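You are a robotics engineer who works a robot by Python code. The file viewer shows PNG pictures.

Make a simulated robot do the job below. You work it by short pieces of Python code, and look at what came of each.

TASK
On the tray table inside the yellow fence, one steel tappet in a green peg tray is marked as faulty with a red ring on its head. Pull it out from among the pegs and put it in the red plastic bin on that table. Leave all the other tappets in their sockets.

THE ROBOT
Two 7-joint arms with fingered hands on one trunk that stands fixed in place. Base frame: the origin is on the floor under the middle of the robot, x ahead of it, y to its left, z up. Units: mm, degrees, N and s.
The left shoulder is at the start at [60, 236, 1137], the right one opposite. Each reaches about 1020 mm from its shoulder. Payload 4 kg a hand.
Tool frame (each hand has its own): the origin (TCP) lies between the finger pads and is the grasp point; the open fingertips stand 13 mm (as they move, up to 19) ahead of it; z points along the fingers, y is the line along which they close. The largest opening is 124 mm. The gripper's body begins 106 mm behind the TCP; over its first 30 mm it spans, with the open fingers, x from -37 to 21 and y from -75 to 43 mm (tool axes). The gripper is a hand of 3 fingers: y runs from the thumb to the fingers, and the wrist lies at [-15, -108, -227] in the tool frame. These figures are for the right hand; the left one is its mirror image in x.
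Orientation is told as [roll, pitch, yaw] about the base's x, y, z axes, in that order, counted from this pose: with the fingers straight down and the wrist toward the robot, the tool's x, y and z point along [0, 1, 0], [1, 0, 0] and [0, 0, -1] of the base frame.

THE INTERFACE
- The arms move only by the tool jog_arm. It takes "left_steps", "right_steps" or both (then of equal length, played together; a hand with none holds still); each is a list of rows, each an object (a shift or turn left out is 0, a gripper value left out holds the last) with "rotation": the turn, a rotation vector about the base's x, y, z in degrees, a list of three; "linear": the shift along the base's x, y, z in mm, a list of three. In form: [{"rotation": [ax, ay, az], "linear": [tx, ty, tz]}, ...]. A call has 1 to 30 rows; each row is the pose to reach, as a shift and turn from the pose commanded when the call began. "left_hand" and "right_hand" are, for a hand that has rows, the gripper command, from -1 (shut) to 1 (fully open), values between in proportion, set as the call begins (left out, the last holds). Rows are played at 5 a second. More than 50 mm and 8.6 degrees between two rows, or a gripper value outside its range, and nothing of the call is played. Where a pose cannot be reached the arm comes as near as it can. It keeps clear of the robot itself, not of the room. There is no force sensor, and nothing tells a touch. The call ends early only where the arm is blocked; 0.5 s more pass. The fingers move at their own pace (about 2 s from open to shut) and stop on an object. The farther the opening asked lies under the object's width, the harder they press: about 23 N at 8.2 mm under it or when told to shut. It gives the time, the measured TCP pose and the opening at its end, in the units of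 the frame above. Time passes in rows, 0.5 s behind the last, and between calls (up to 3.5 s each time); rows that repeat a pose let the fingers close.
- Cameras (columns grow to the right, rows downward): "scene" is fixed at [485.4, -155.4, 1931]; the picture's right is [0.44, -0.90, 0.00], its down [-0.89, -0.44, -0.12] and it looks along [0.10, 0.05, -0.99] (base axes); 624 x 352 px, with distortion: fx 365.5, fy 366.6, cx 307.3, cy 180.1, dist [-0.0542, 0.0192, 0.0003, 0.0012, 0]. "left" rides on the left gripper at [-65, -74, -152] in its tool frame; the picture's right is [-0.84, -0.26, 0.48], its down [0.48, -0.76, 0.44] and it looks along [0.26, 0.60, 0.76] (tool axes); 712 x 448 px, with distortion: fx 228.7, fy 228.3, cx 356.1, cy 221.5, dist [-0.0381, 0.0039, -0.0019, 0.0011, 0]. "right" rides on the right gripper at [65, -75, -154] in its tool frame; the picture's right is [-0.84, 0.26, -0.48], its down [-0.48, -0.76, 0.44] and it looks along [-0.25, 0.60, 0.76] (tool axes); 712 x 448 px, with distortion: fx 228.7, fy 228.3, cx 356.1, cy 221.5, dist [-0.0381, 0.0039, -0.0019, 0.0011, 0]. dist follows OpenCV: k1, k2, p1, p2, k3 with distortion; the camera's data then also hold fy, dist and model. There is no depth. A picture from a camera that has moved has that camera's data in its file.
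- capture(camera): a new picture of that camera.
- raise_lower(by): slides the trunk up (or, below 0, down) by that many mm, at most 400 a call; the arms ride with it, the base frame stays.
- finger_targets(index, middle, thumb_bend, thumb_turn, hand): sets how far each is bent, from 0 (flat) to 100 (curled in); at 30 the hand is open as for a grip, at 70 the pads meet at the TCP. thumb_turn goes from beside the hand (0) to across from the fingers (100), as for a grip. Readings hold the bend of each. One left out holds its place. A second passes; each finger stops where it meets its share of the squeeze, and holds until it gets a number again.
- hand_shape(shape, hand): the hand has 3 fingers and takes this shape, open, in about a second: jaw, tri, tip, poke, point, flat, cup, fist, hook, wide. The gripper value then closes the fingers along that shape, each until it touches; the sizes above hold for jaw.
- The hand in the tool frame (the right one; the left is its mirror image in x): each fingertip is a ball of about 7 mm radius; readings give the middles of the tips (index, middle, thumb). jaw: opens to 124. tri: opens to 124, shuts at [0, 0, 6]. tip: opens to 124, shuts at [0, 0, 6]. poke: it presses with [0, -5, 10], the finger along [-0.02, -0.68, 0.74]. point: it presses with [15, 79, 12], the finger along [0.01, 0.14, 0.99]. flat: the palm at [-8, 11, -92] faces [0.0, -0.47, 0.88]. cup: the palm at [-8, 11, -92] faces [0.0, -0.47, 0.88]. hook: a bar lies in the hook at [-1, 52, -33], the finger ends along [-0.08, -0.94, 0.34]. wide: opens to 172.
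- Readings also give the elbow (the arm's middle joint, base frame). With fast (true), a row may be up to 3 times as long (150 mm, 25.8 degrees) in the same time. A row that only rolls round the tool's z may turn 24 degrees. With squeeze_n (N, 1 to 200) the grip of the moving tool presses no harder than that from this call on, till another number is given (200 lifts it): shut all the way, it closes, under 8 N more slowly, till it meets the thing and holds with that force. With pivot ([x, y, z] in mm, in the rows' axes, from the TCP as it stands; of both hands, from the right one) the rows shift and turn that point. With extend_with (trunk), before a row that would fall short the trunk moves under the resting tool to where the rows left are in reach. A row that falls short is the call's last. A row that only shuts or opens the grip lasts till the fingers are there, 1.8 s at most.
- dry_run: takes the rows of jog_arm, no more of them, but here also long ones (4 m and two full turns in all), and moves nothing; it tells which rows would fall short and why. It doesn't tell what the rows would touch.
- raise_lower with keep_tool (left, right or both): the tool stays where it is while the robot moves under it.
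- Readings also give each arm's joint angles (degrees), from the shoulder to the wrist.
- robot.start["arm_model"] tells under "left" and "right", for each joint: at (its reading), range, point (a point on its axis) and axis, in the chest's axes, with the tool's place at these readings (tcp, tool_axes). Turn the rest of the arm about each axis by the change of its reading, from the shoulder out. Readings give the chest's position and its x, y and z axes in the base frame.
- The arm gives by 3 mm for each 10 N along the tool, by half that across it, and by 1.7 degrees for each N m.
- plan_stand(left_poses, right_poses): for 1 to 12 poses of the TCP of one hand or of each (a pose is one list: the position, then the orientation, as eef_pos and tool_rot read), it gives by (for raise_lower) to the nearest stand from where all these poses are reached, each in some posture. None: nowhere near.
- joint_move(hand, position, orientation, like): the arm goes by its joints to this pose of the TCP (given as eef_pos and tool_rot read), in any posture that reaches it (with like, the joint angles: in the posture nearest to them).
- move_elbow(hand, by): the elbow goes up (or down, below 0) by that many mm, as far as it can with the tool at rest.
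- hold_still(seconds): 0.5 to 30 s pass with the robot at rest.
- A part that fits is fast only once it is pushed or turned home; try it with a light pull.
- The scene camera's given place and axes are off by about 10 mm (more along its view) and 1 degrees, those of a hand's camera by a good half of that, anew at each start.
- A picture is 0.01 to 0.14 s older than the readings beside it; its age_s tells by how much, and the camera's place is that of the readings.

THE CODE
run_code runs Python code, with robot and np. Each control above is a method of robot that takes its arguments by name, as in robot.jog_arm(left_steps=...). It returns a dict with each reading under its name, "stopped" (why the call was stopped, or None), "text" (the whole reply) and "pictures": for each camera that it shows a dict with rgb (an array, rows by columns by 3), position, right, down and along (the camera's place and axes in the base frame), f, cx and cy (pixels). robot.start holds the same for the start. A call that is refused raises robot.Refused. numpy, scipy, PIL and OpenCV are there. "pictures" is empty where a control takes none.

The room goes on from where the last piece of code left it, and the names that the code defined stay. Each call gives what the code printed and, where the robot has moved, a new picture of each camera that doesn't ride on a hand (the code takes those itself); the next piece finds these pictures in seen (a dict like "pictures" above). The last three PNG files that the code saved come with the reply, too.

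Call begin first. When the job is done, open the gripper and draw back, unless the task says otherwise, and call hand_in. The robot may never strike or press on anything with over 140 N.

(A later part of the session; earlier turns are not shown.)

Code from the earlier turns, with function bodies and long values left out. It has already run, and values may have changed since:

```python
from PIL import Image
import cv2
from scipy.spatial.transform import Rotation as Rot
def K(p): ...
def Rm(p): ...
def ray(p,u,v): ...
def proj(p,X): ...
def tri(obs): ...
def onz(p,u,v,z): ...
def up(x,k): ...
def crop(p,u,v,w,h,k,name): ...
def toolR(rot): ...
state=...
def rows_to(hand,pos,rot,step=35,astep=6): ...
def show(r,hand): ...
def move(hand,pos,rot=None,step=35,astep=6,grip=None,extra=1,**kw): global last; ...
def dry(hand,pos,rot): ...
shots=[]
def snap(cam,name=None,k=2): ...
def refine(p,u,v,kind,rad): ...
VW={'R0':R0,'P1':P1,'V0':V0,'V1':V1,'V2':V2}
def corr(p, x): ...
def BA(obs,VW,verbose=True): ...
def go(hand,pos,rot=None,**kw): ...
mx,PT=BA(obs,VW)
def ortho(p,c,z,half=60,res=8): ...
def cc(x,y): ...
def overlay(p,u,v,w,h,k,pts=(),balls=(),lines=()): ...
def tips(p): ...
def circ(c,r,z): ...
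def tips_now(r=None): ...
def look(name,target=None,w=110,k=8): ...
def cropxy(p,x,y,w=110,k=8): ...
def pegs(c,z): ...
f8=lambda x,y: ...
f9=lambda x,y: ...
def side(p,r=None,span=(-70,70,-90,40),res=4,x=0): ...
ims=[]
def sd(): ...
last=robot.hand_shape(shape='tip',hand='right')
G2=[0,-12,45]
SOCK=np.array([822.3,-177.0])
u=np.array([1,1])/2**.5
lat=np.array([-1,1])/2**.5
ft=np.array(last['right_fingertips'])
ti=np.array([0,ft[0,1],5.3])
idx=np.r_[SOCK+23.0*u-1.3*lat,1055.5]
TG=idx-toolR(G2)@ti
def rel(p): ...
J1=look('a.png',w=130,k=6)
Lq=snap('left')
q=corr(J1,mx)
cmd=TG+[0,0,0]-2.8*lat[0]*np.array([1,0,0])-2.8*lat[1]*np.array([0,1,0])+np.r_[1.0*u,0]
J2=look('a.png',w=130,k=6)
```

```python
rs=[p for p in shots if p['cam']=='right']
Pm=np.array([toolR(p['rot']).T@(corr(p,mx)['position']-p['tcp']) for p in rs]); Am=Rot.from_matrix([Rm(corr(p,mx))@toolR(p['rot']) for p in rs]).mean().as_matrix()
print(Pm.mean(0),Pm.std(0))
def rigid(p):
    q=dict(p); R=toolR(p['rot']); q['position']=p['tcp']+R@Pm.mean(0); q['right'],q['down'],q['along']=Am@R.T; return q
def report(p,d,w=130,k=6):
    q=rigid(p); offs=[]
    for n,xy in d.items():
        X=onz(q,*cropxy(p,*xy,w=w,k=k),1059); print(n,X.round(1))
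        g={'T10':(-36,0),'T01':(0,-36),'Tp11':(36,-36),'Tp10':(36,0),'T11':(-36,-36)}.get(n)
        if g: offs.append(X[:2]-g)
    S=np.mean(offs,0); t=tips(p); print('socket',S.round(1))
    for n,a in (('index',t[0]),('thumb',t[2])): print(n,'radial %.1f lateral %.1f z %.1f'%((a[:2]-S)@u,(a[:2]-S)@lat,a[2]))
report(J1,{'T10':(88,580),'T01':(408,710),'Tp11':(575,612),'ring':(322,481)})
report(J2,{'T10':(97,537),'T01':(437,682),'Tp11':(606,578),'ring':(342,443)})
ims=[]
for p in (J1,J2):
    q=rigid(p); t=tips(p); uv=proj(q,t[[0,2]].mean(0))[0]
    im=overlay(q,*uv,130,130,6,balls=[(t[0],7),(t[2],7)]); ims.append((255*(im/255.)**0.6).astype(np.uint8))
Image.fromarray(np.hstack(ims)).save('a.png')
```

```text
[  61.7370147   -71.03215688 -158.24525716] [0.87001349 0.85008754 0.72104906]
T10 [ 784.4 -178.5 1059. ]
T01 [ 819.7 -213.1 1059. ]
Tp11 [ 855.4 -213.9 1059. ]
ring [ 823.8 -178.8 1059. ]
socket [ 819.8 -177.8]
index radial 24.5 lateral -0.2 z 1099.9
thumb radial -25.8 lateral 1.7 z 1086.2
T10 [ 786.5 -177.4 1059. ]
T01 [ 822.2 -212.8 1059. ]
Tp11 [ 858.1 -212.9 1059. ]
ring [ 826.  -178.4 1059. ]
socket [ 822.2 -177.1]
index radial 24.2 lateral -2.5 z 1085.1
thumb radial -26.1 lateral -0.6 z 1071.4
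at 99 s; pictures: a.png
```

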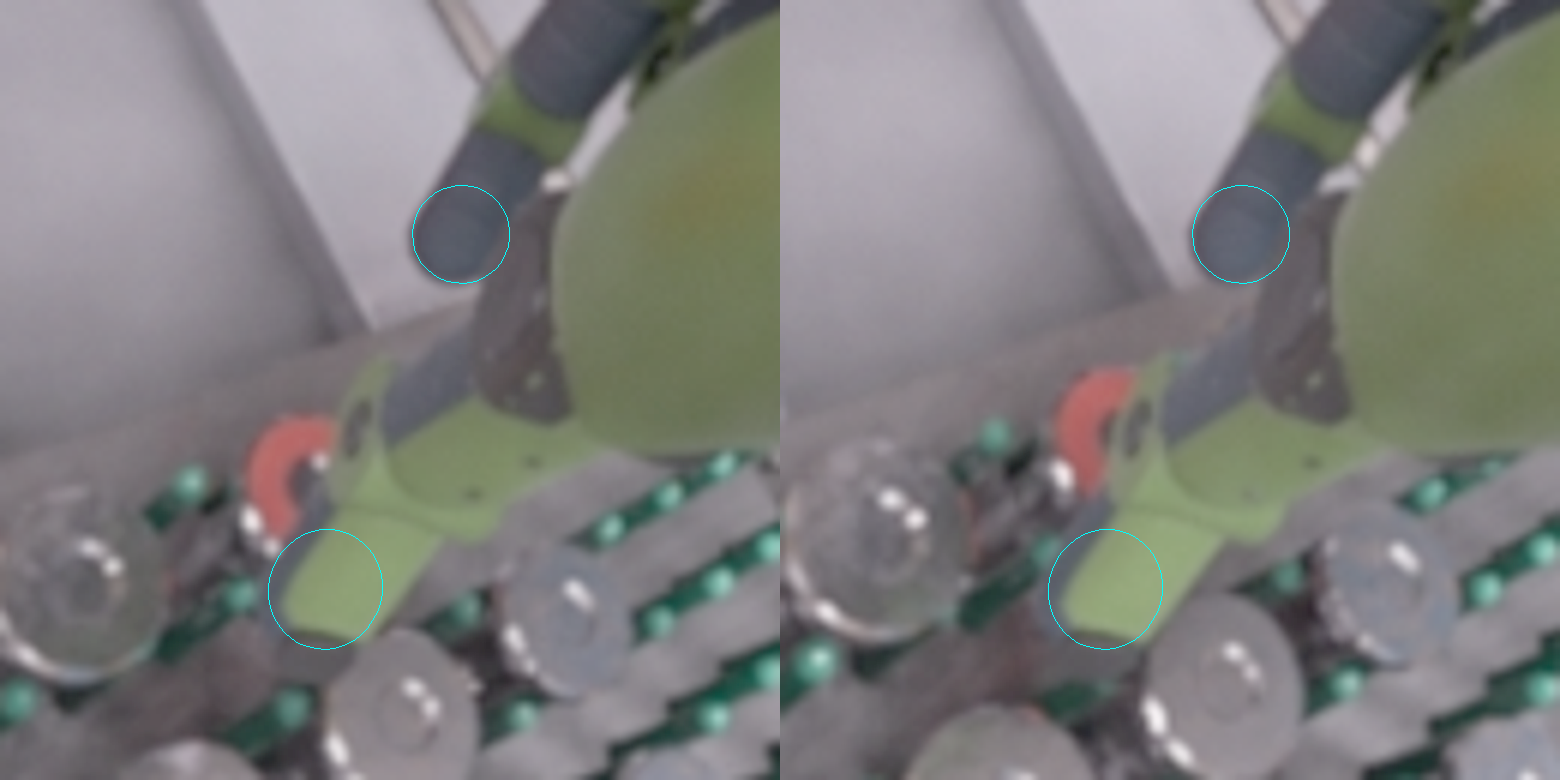

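```python
fl=lambda x,y:(505+up(x,10),160+up(y,10))
a=onz(Lq,*fl(235,520),1059); b=onz(Lq,*fl(580,785),1059); c=onz(Lq,*fl(388,626),1059.7)
print(a,b,c,c-(a+b)/2)
ims=[]
for p in (J1,J2):
    q=rigid(p); S={id(J1):(819.8,-177.8),id(J2):(822.2,-177.1)}[id(p)]
    o=ortho(q,S,1059.5,45,8); o=(255*(o/255.)**0.6).astype(np.uint8)
    for g in [(0,0),(-36,0),(0,-36),(36,-36)]: cv2.circle(o,(int(360-8*g[1]),int(360-8*g[0])),98,(0,255,255),1)
    ims.append(o)
Image.fromarray(np.hstack(ims)).save('a.png')
```

```text
[ 859.10831884 -173.34760192 1059.        ] [ 790.33564613 -173.89473605 1059.        ] [ 827.19182705 -174.6009888  1059.7       ] [ 2.46984456 -0.97981982  0.7       ]
at 99 s; pictures: a.png
```

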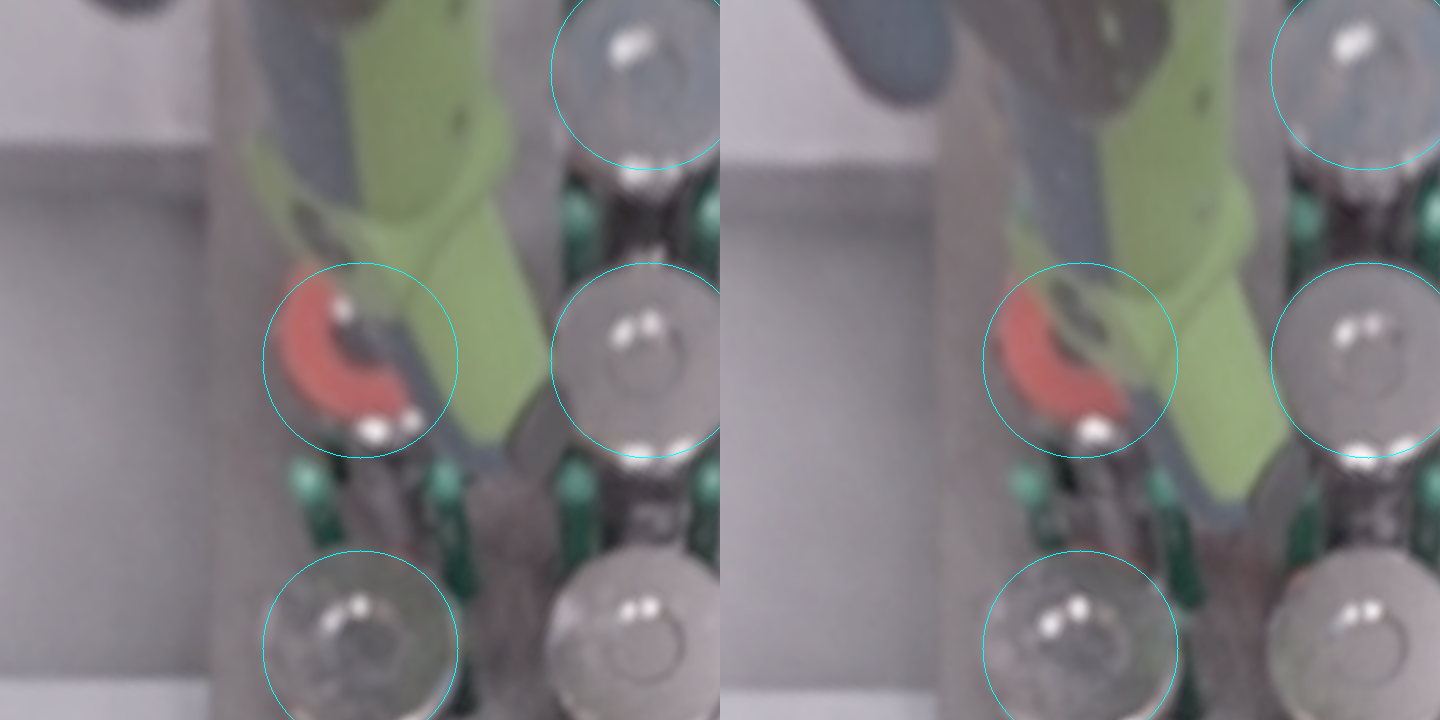

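```python
T=np.array([825.2,-177.9,1059.0])
def look(name,w=130,k=6,dz=0):
    p=snap('right'); q=rigid(p); t=tips(p); uv=proj(q,p['tcp']+toolR(p['rot'])@[0,0,6])[0]
    a=overlay(q,*uv,w,w,k); a=(255*(a/255.)**0.65).astype(np.uint8)
    pl=snap('left'); b=np.array(Image.fromarray(pl['rgb']).crop((505,180,583,258)).resize((780,780),Image.BICUBIC)); b=(255*(b/255.)**0.75).astype(np.uint8)
    Image.fromarray(np.hstack([a,b])).save(name); rel(p); print(last['right_fingertips'],last['right_bend'],last['chest position'])
    return p
go('right',cmd+[0,0,12],G2,step=3,extra=3)
J3=look('a.png')
if abs(last['right_eef_pos'][2]-(cmd[2]+12))<2.2:
    go('right',cmd+[0,0,0],G2,step=2,extra=3)
    J4=look('b.png')
```

```text
right t 101.5 pos [822.3, -181.9, 1066.9] rot [0.0, -11.7, 44.9] w 36.9 stopped None
index radial 22.6 lateral -3.3 z 1067.7
thumb radial -27.7 lateral -2.5 z 1053.7
[[0.2, 25.7, 4.5], [-8.1, -5.9, -58.3], [0.9, -26.4, 8.0]] [58.0, 93.0, 58.0, 100.0] [3.2, -1.5, 1136.6]
right t 103.4 pos [822.3, -180.3, 1053.9] rot [0.0, -11.7, 44.9] w 36.9 stopped None
index radial 23.7 lateral -2.2 z 1054.7
thumb radial -27.4 lateral -2.1 z 1040.6
[[0.2, 25.7, 4.5], [-8.1, -5.9, -58.3], [0.2, -27.2, 7.9]] [58.0, 93.0, 58.0, 100.0] [3.2, -1.5, 1136.7]
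at 103 s; pictures: scene, a.png, b.png
```

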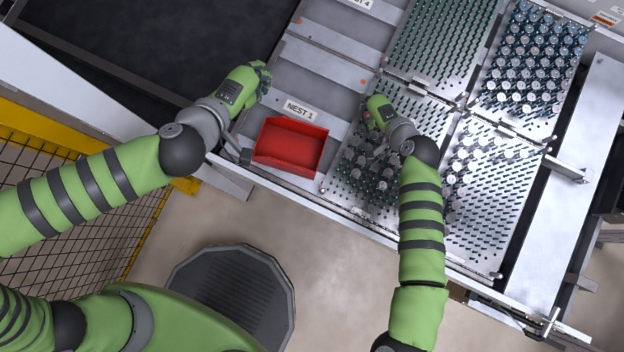

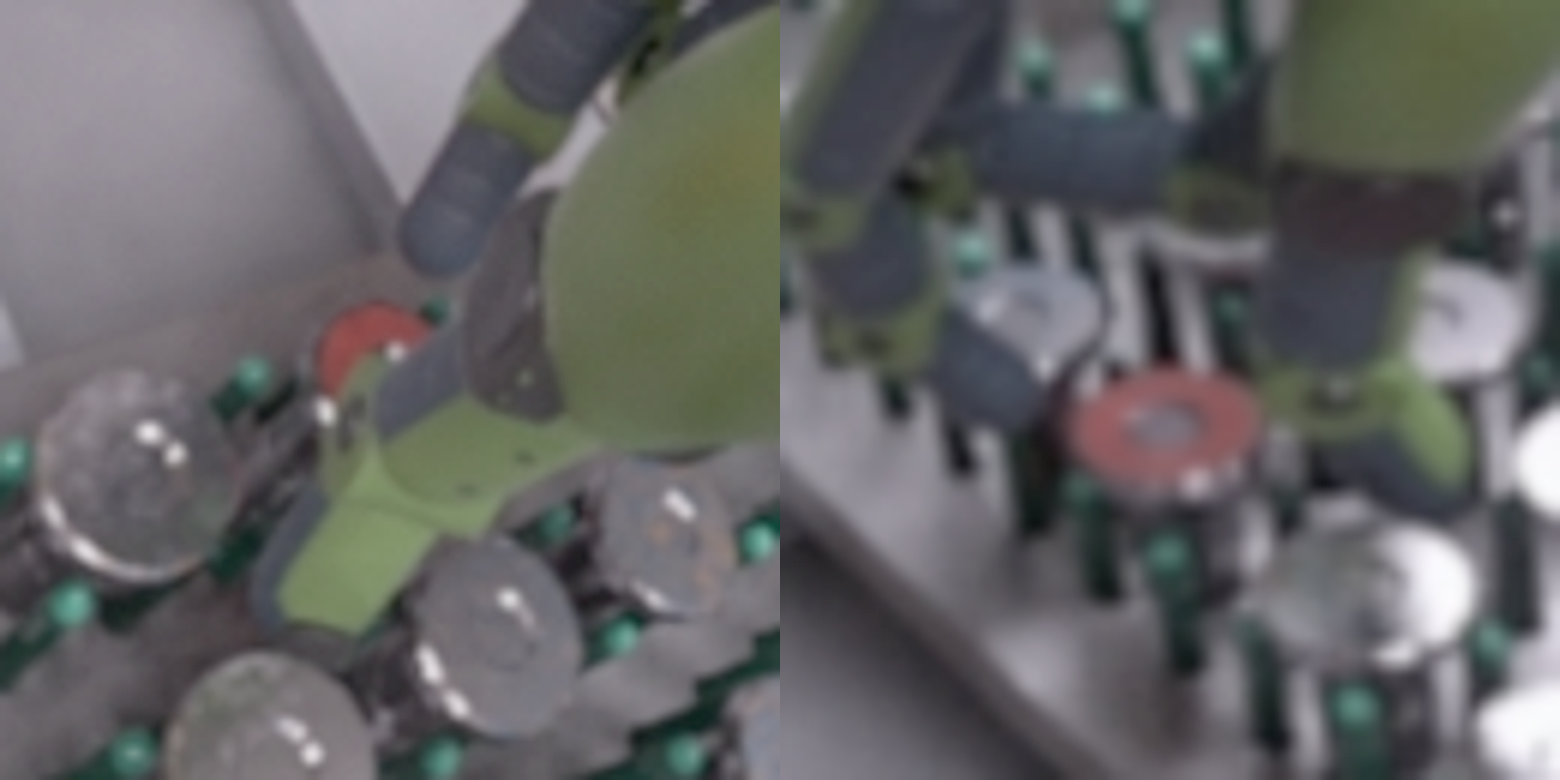

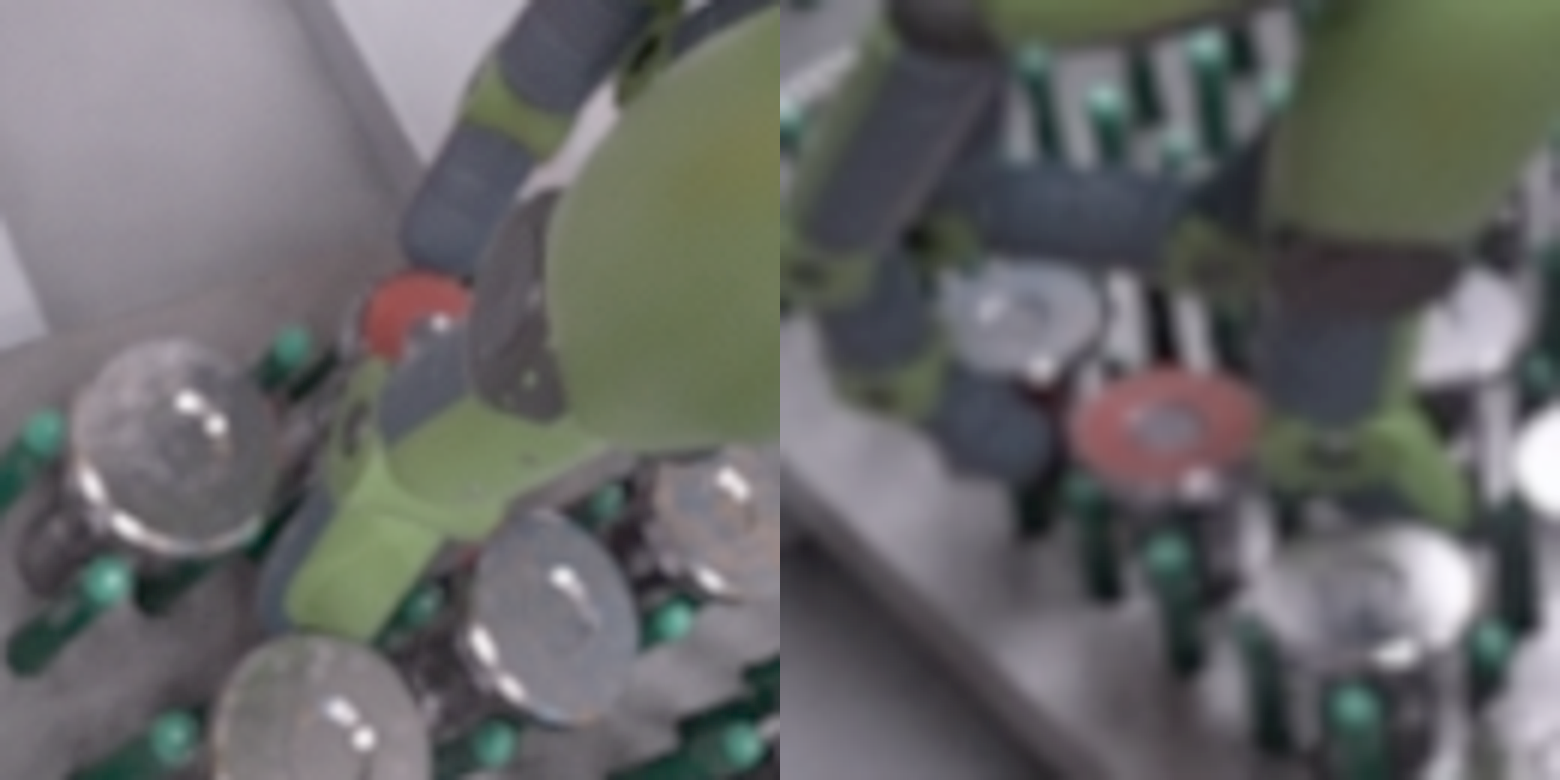

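```python
c2=cmd+[0,0,0.8]
go('right',c2,G2,extra=1)
move('right',c2,G2,grip=-1,extra=8,squeeze_n=10)
J5=look('a.png')
if 17<last['right_gripper_width']<34:
    go('right',c2+[0,0,8],G2,step=2,extra=3)
    J6=look('b.png')
```

```text
right t 103.9 pos [822.2, -180.3, 1054.3] rot [0.0, -11.7, 44.9] w 36.9 stopped None
right t 106.5 pos [822.7, -182.0, 1055.9] rot [0.0, -11.7, 44.9] w 24.6 stopped None
index radial 15.5 lateral -3.4 z 1054.6
thumb radial -23.0 lateral -3.0 z 1044.1
[[0.5, 18.1, 5.1], [-9.4, -6.0, -69.5], [0.8, -21.7, 7.6]] [63.0, 99.0, 62.0, 100.0] [3.0, -1.7, 1136.7]
right t 108.1 pos [821.4, -180.6, 1062.8] rot [0.0, -11.7, 44.9] w 26.0 stopped None
index radial 16.9 lateral -1.8 z 1061.2
thumb radial -22.9 lateral -1.1 z 1051.0
[[0.1, 19.3, 5.6], [-9.4, -6.0, -69.5], [0.8, -21.7, 7.6]] [63.0, 99.0, 62.0, 100.0] [3.3, -1.5, 1136.7]
at 108 s; pictures: scene, a.png, b.png
```

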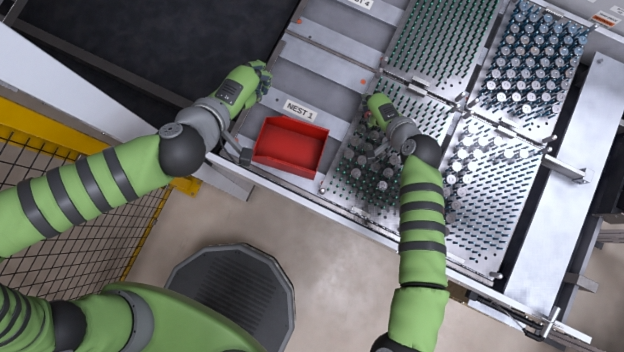

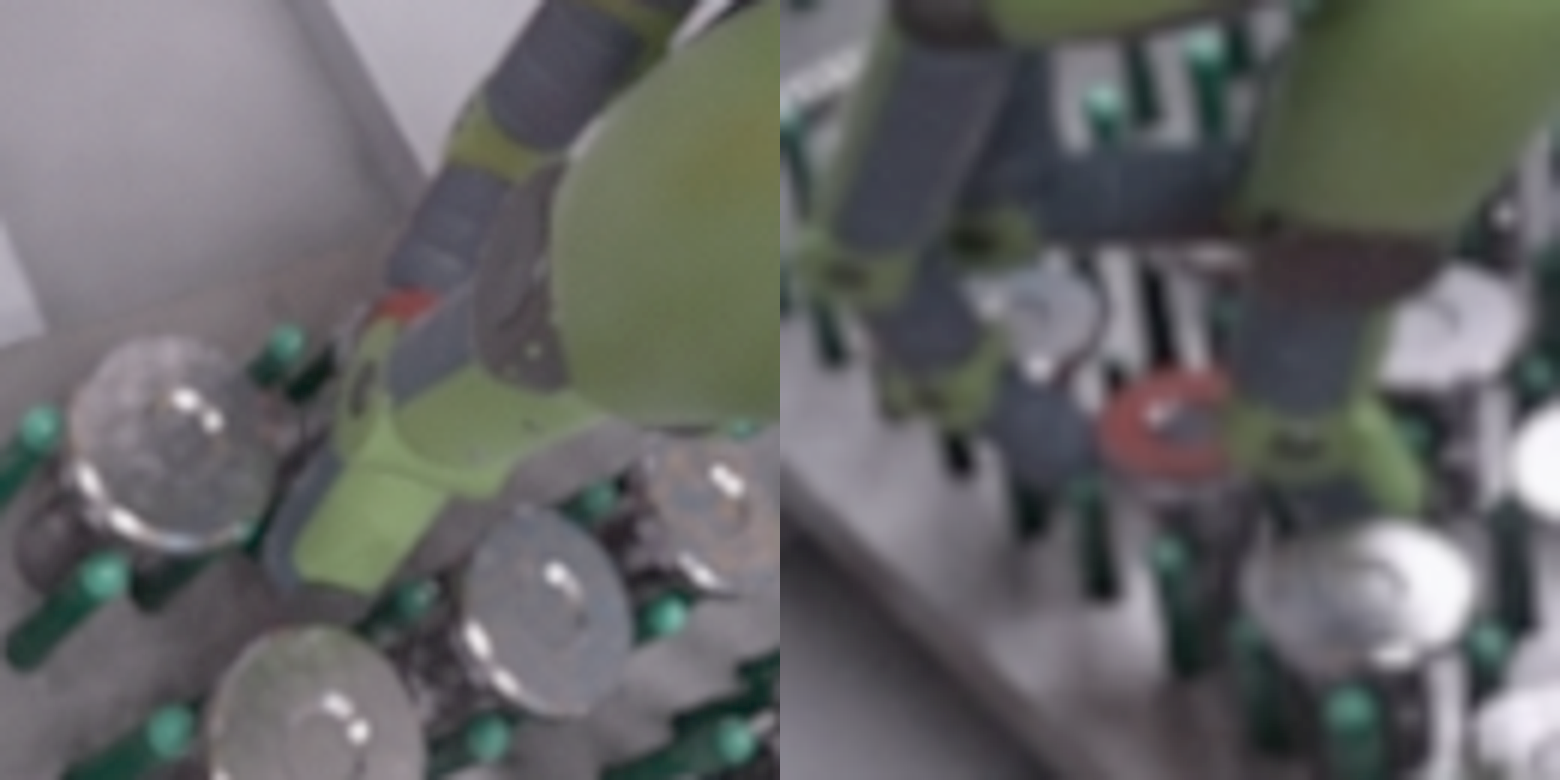

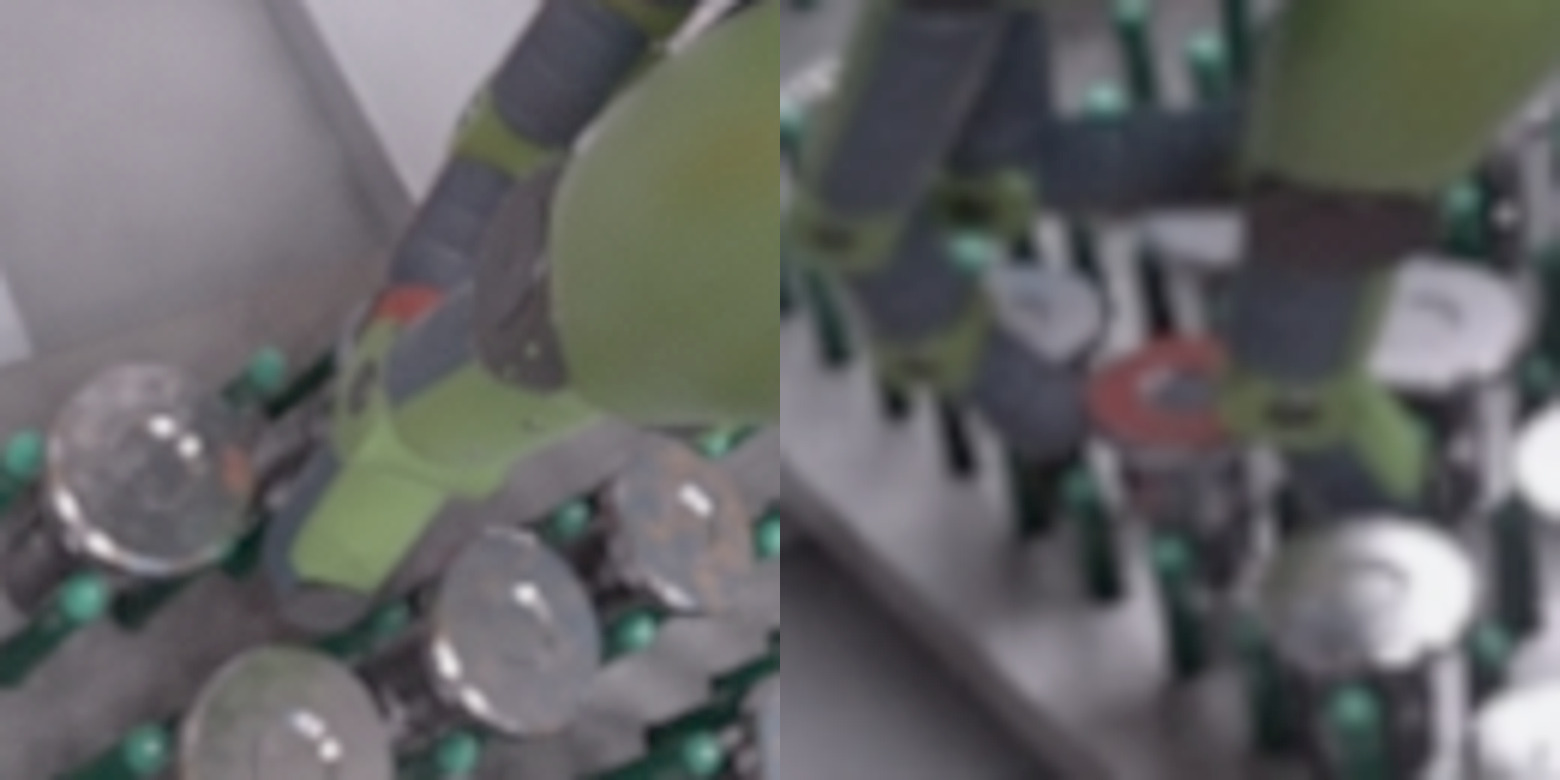

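```python
go('right',c2+[0,0,20],G2,step=2.5,extra=2)
J7=look('a.png')
last=robot.hold_still(seconds=4); show(last,'right')
J8=look('b.png')
```

```text
right t 109.6 pos [821.9, -181.6, 1075.6] rot [0.0, -11.7, 44.9] w 26.1 stopped None
index radial 16.5 lateral -2.9 z 1074.0
thumb radial -23.2 lateral -2.1 z 1063.8
[[0.1, 19.3, 5.6], [-8.2, -5.1, -69.3], [0.8, -21.7, 7.6]] [63.0, 99.0, 62.0, 100.0] [3.3, -1.6, 1136.6]
right t 113.6 pos [821.9, -181.5, 1075.6] rot [0.0, -11.7, 44.9] w 26.1 stopped None
index radial 16.6 lateral -2.8 z 1074.0
thumb radial -23.2 lateral -2.1 z 1063.8
[[0.1, 19.3, 5.6], [-8.2, -5.1, -69.3], [0.8, -21.7, 7.6]] [63.0, 99.0, 62.0, 100.0] [3.2, -1.6, 1136.7]
at 114 s; pictures: scene, a.png, b.png
```

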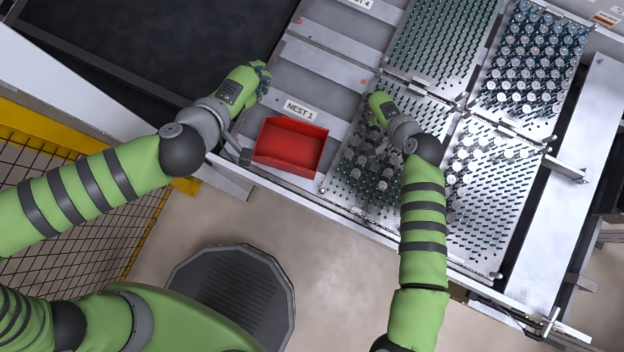

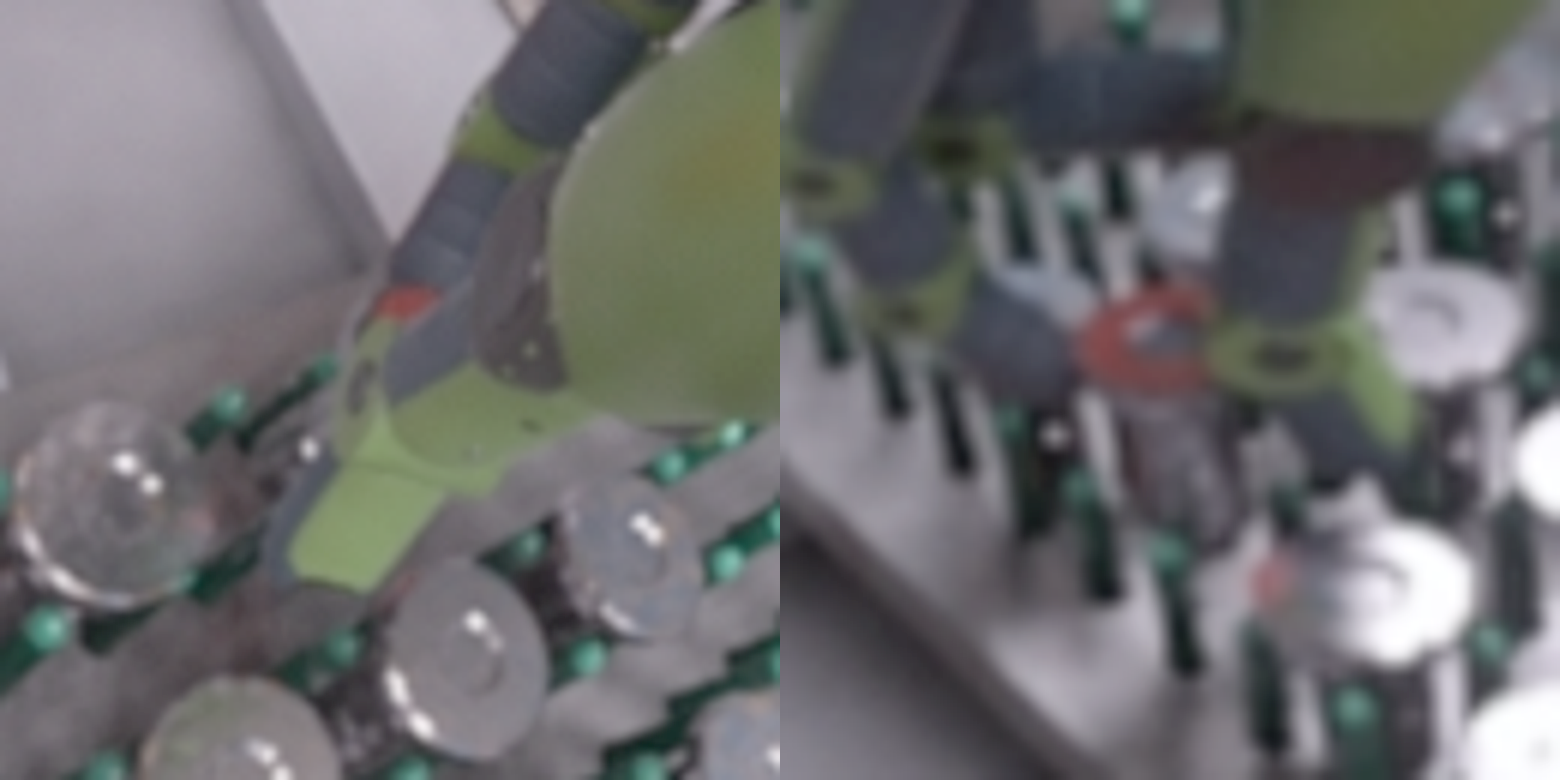

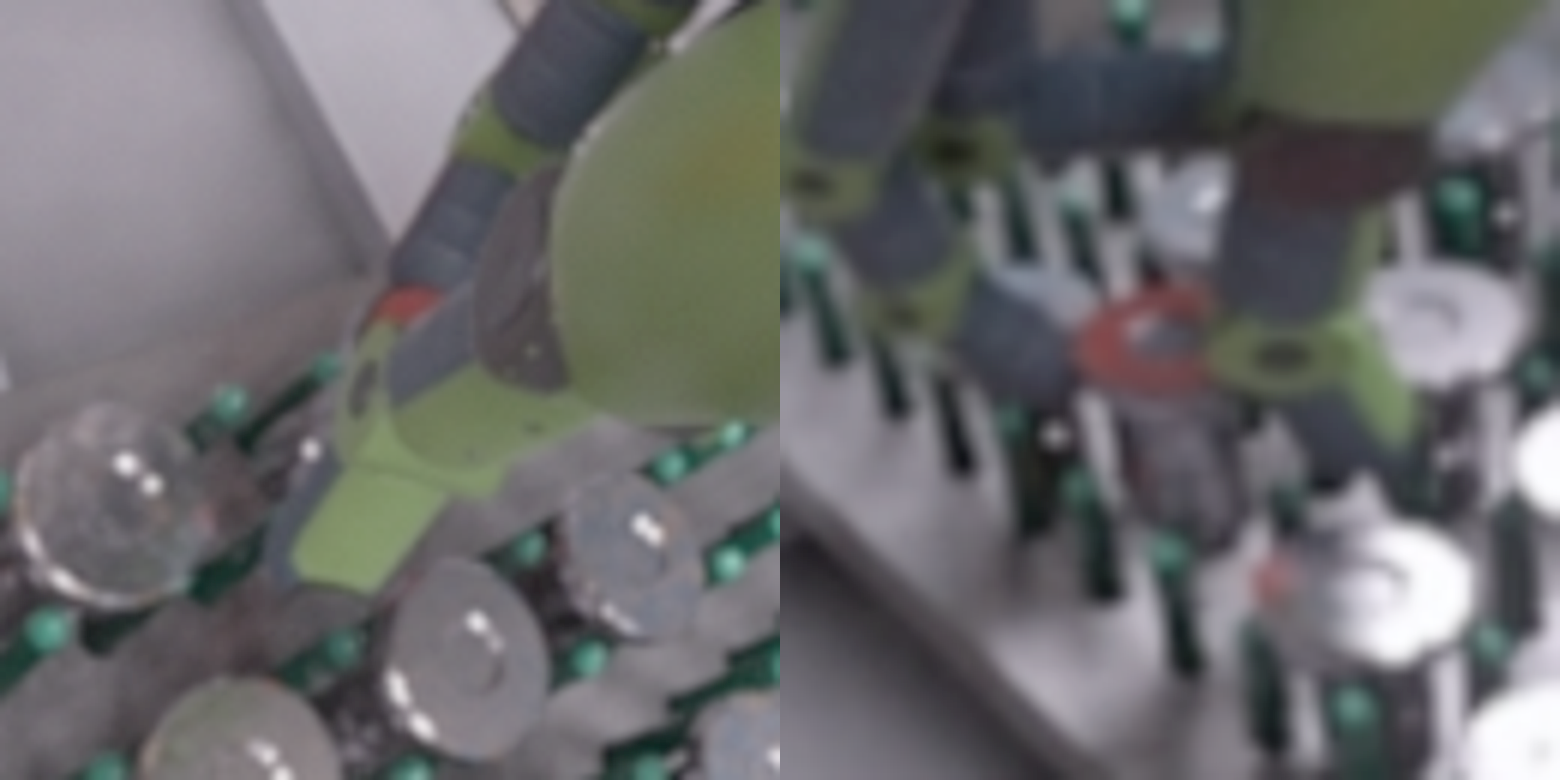

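```python
go('left',[660,55,1335],[0,-15,0],step=20)
go('left',[505.5,127.5,1350],[0,0,0],step=20)
print(last['chest position'],last['right_gripper_width'])
c=lambda k,x,y:(corr(VW[k],mx),up(x,2),up(y,2))
print('near right',tri([c('R0',390,409),c('P1',327,692),c('V0',183,798),c('V2',55,630)]))
print('far left low',tri([c('R0',270,279),c('P1',133,432),c('V2',293,299),c('V5',88,696)]))
print('far left high',tri([c('R0',325,272),c('P1',215,425),c('V0',57,417),c('V5',181,660)]))
print('floor far left',tri([c('R0',278,304),c('P1',150,464),c('V2',290,333),c('V5',110,744)]))
print('floor far right',tri([c('P1',397,545),c('V0',327,562),c('V5',400,802)]))
print('near left',onz(*c('R0',177,349),1040))
Lq=snap('left','a.png')
```

```text
left t 115.1 pos [660.0, 53.6, 1335.9] rot [-0.2, -15.1, 0.1] w 4.0 stopped None
left t 117.4 pos [504.1, 127.5, 1350.2] rot [0.0, 0.0, -0.1] w 4.0 stopped None
[2.8, -1.2, 1136.6] 26.1
near right (array([ 633.2, -121.6, 1072.5]), [0.8, 1.2, 0.1, 0.9])
far left low (array([ 716.5,   62. , 1027.2]), [0.9, 0.8, 0.8, 1.2])
far left high (array([ 731.1,   12.7, 1064.1]), [1.4, 1.2, 0.3, 1.0])
floor far left (array([ 709.5,   55.8, 1000.7]), [1.3, 0.8, 1.2, 1.3])
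floor far right (array([ 722.5,  -98.5, 1031.8]), [2.5, 3.9, 3.0])
near left [ 607.00416678   47.35912665 1040.        ]
at 117 s; pictures: scene, a.png
```

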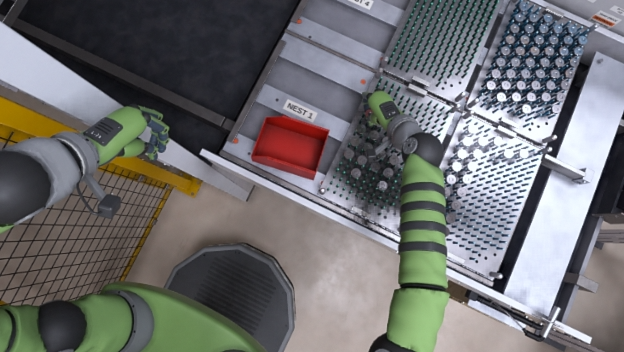

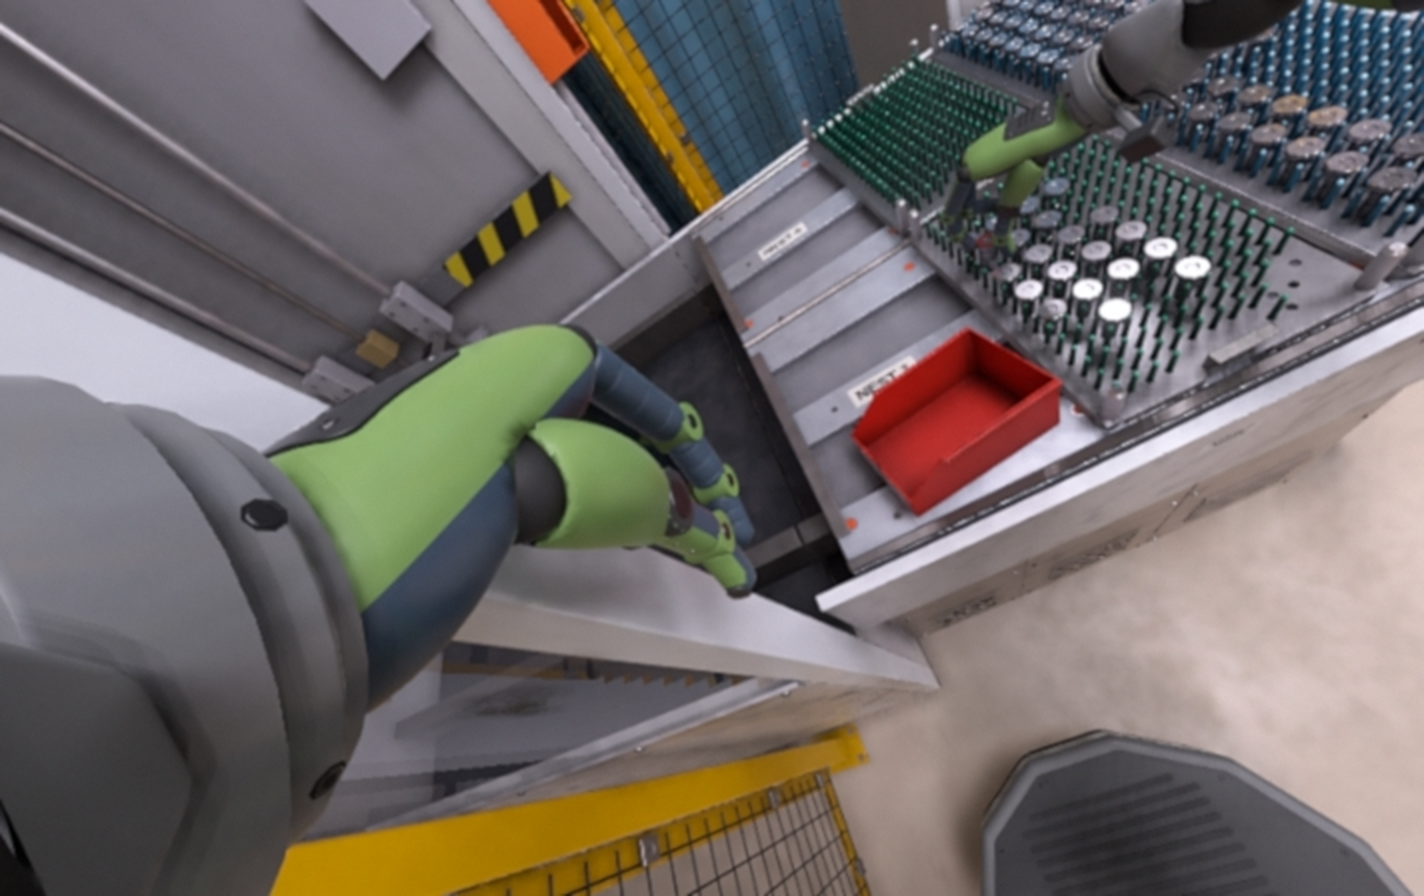

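```python
go('right',c2+[0,0,45],G2,step=3,extra=0)
go('right',c2+[0,0,75],G2,step=6,extra=2)
p=snap('right'); print(last['right_fingertips'])
crop(p,330,290,200,200,4,'a.png')
Lq=snap('left'); crop(Lq,500,115,110,110,8,'b.png')
```

```text
right t 119.7 pos [820.8, -181.1, 1101.0] rot [0.0, -11.7, 44.9] w 26.1 stopped None
right t 121.2 pos [821.1, -179.9, 1129.9] rot [0.0, -11.7, 44.9] w 26.1 stopped None
[[0.1, 19.3, 5.6], [-8.2, -5.1, -69.3], [0.8, -21.7, 7.6]]
at 121 s; pictures: scene, a.png, b.png
```

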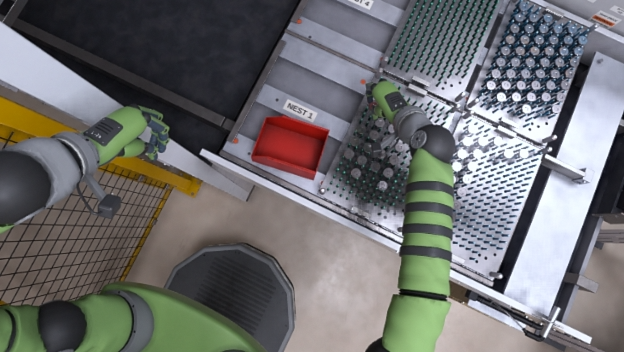

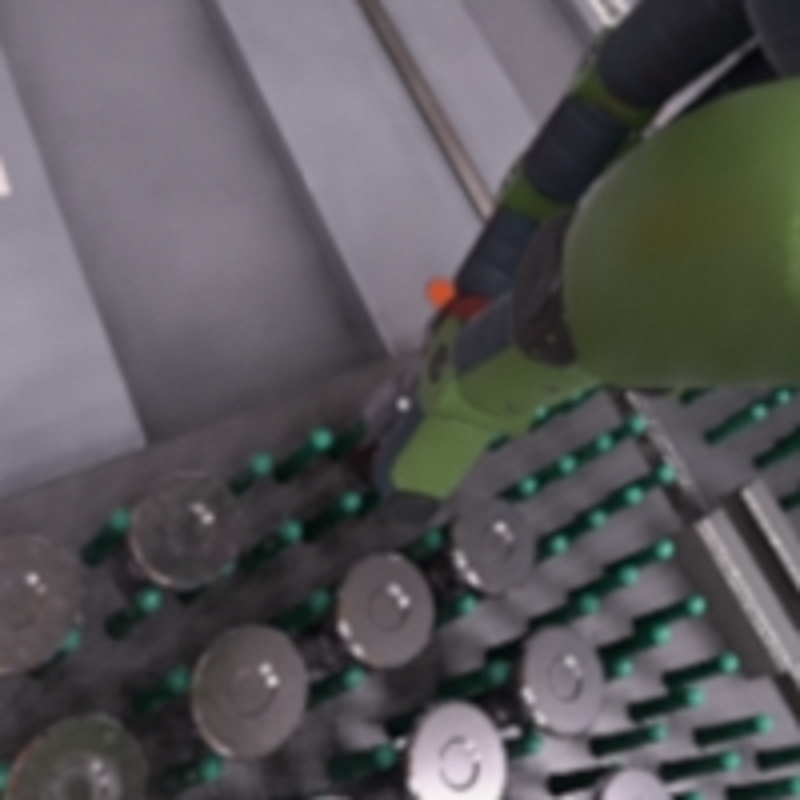

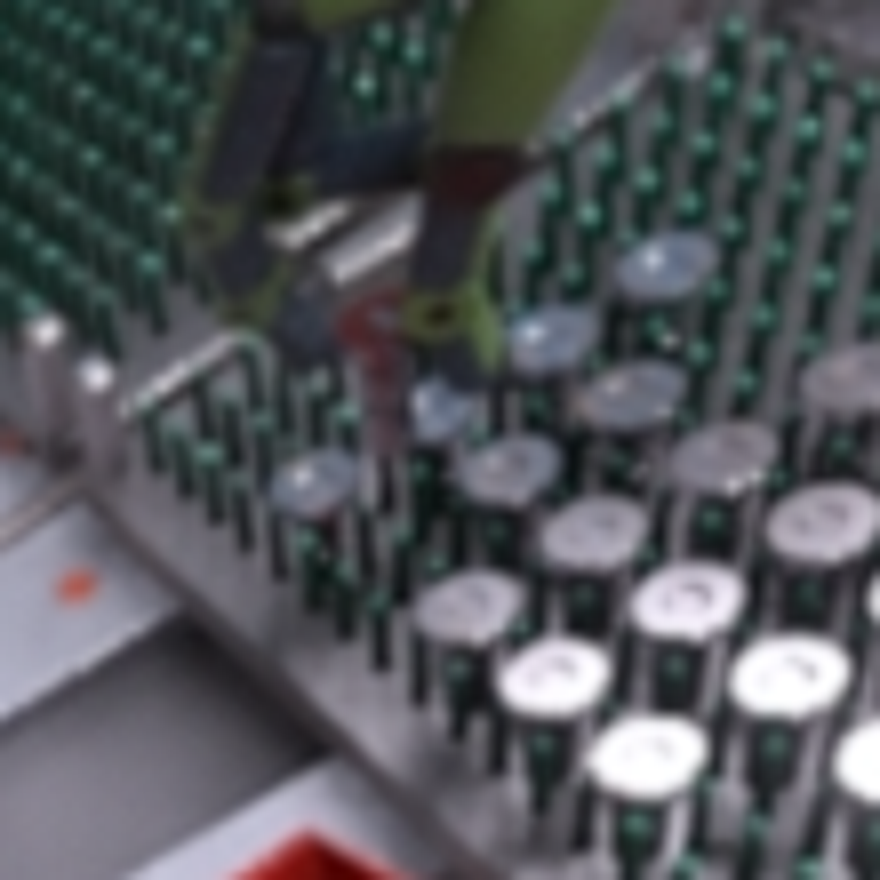

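```python
go('right',[680,-32,1131],G2,step=9,extra=2)
p=snap('right','a.png'); print(last['right_fingertips'],last['right_elbow'],last['chest position'])
Lq=snap('left'); crop(Lq,490,175,180,180,5,'b.png')
```

```text
right t 126.5 pos [677.4, -30.6, 1131.8] rot [0.0, -11.7, 44.9] w 26.1 stopped None
[[0.1, 19.3, 5.6], [-8.2, -5.1, -69.3], [0.8, -21.7, 7.6]] [281.1, -337.9, 1455.0] [1.9, -0.7, 1137.7]
at 127 s; pictures: scene, a.png, b.png
```

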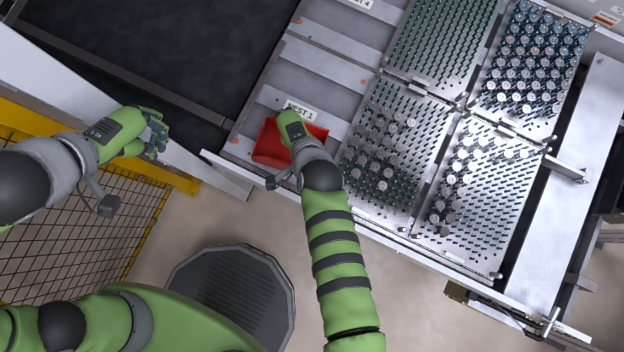

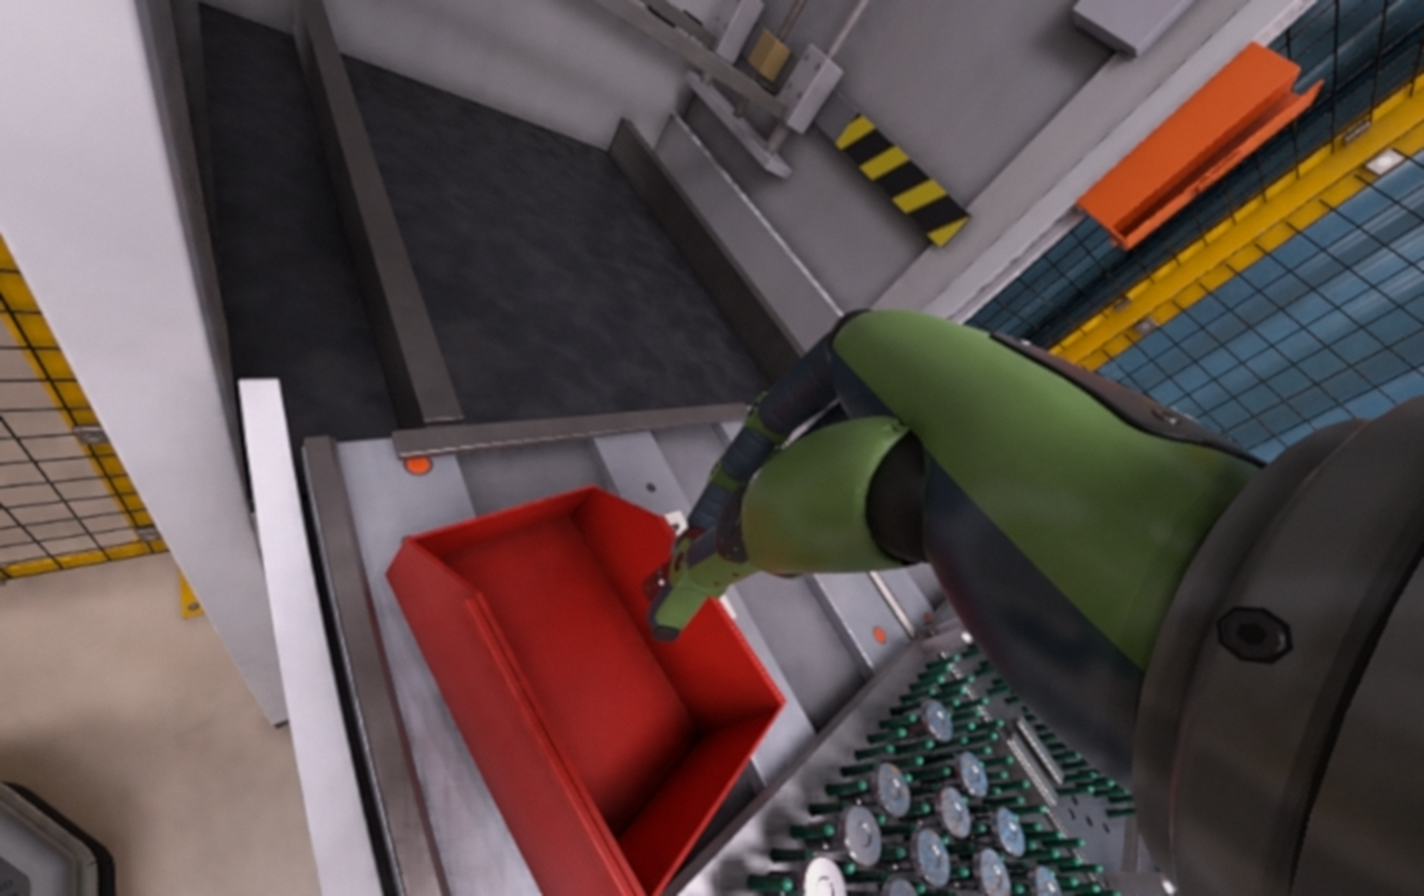

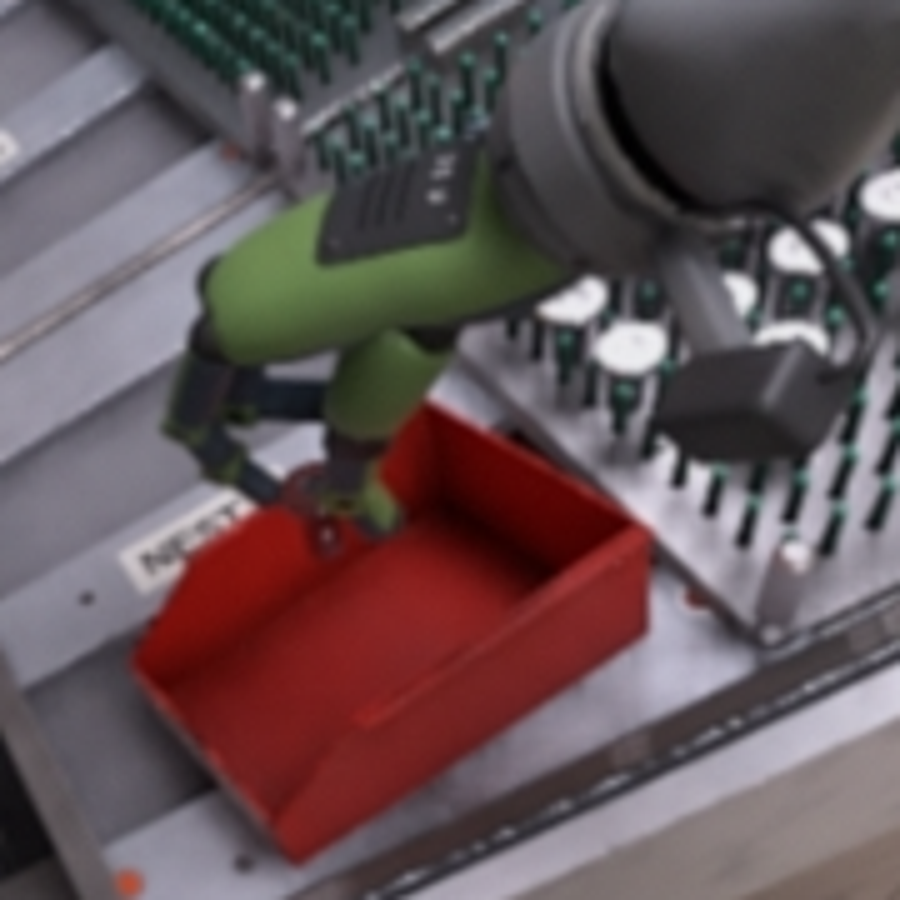

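```python
qq=rigid(p); cn=lambda x,y:(qq,up(x,2),up(y,2))
print('floor FL',tri([c('P1',150,464),c('V2',290,333),c('V5',110,744),cn(573,515)]))
print('floor FR',tri([c('V5',400,802),cn(697,727)]))
print('rim FR',tri([c('V5',458,718),cn(785,703)]))
print('near-left low',tri([c('R0',177,349),cn(408,537)]))
go('right',[680,-35,1080],G2,step=8,extra=0)
go('right',[680,-35,1052],G2,step=4,extra=2)
p=snap('right','a.png'); print(last['right_fingertips'],last['right_elbow'],last['chest position'])
Lq=snap('left'); crop(Lq,480,205,130,130,7,'b.png')
```

```text
floor FL (array([709.3,  56.8, 999.2]), [0.6, 1.3, 0.9, 1.3])
floor FR (array([ 720.2,  -93.8, 1016.6]), [5.2, 5.2])
rim FR (array([ 748.7, -107.1, 1056.3]), [1.7, 1.7])
near-left low (array([ 604.8,   45.3, 1043.9]), [1.1, 1.1])
right t 128.5 pos [678.1, -34.8, 1079.7] rot [0.0, -11.7, 44.9] w 26.1 stopped None
right t 130.4 pos [678.1, -34.5, 1051.2] rot [0.0, -11.7, 45.0] w 26.1 stopped None
[[0.1, 19.3, 5.6], [-8.2, -5.1, -69.3], [0.8, -21.7, 7.6]] [309.7, -341.9, 1429.5] [1.9, -0.6, 1137.7]
at 130 s; pictures: scene, a.png, b.png
```

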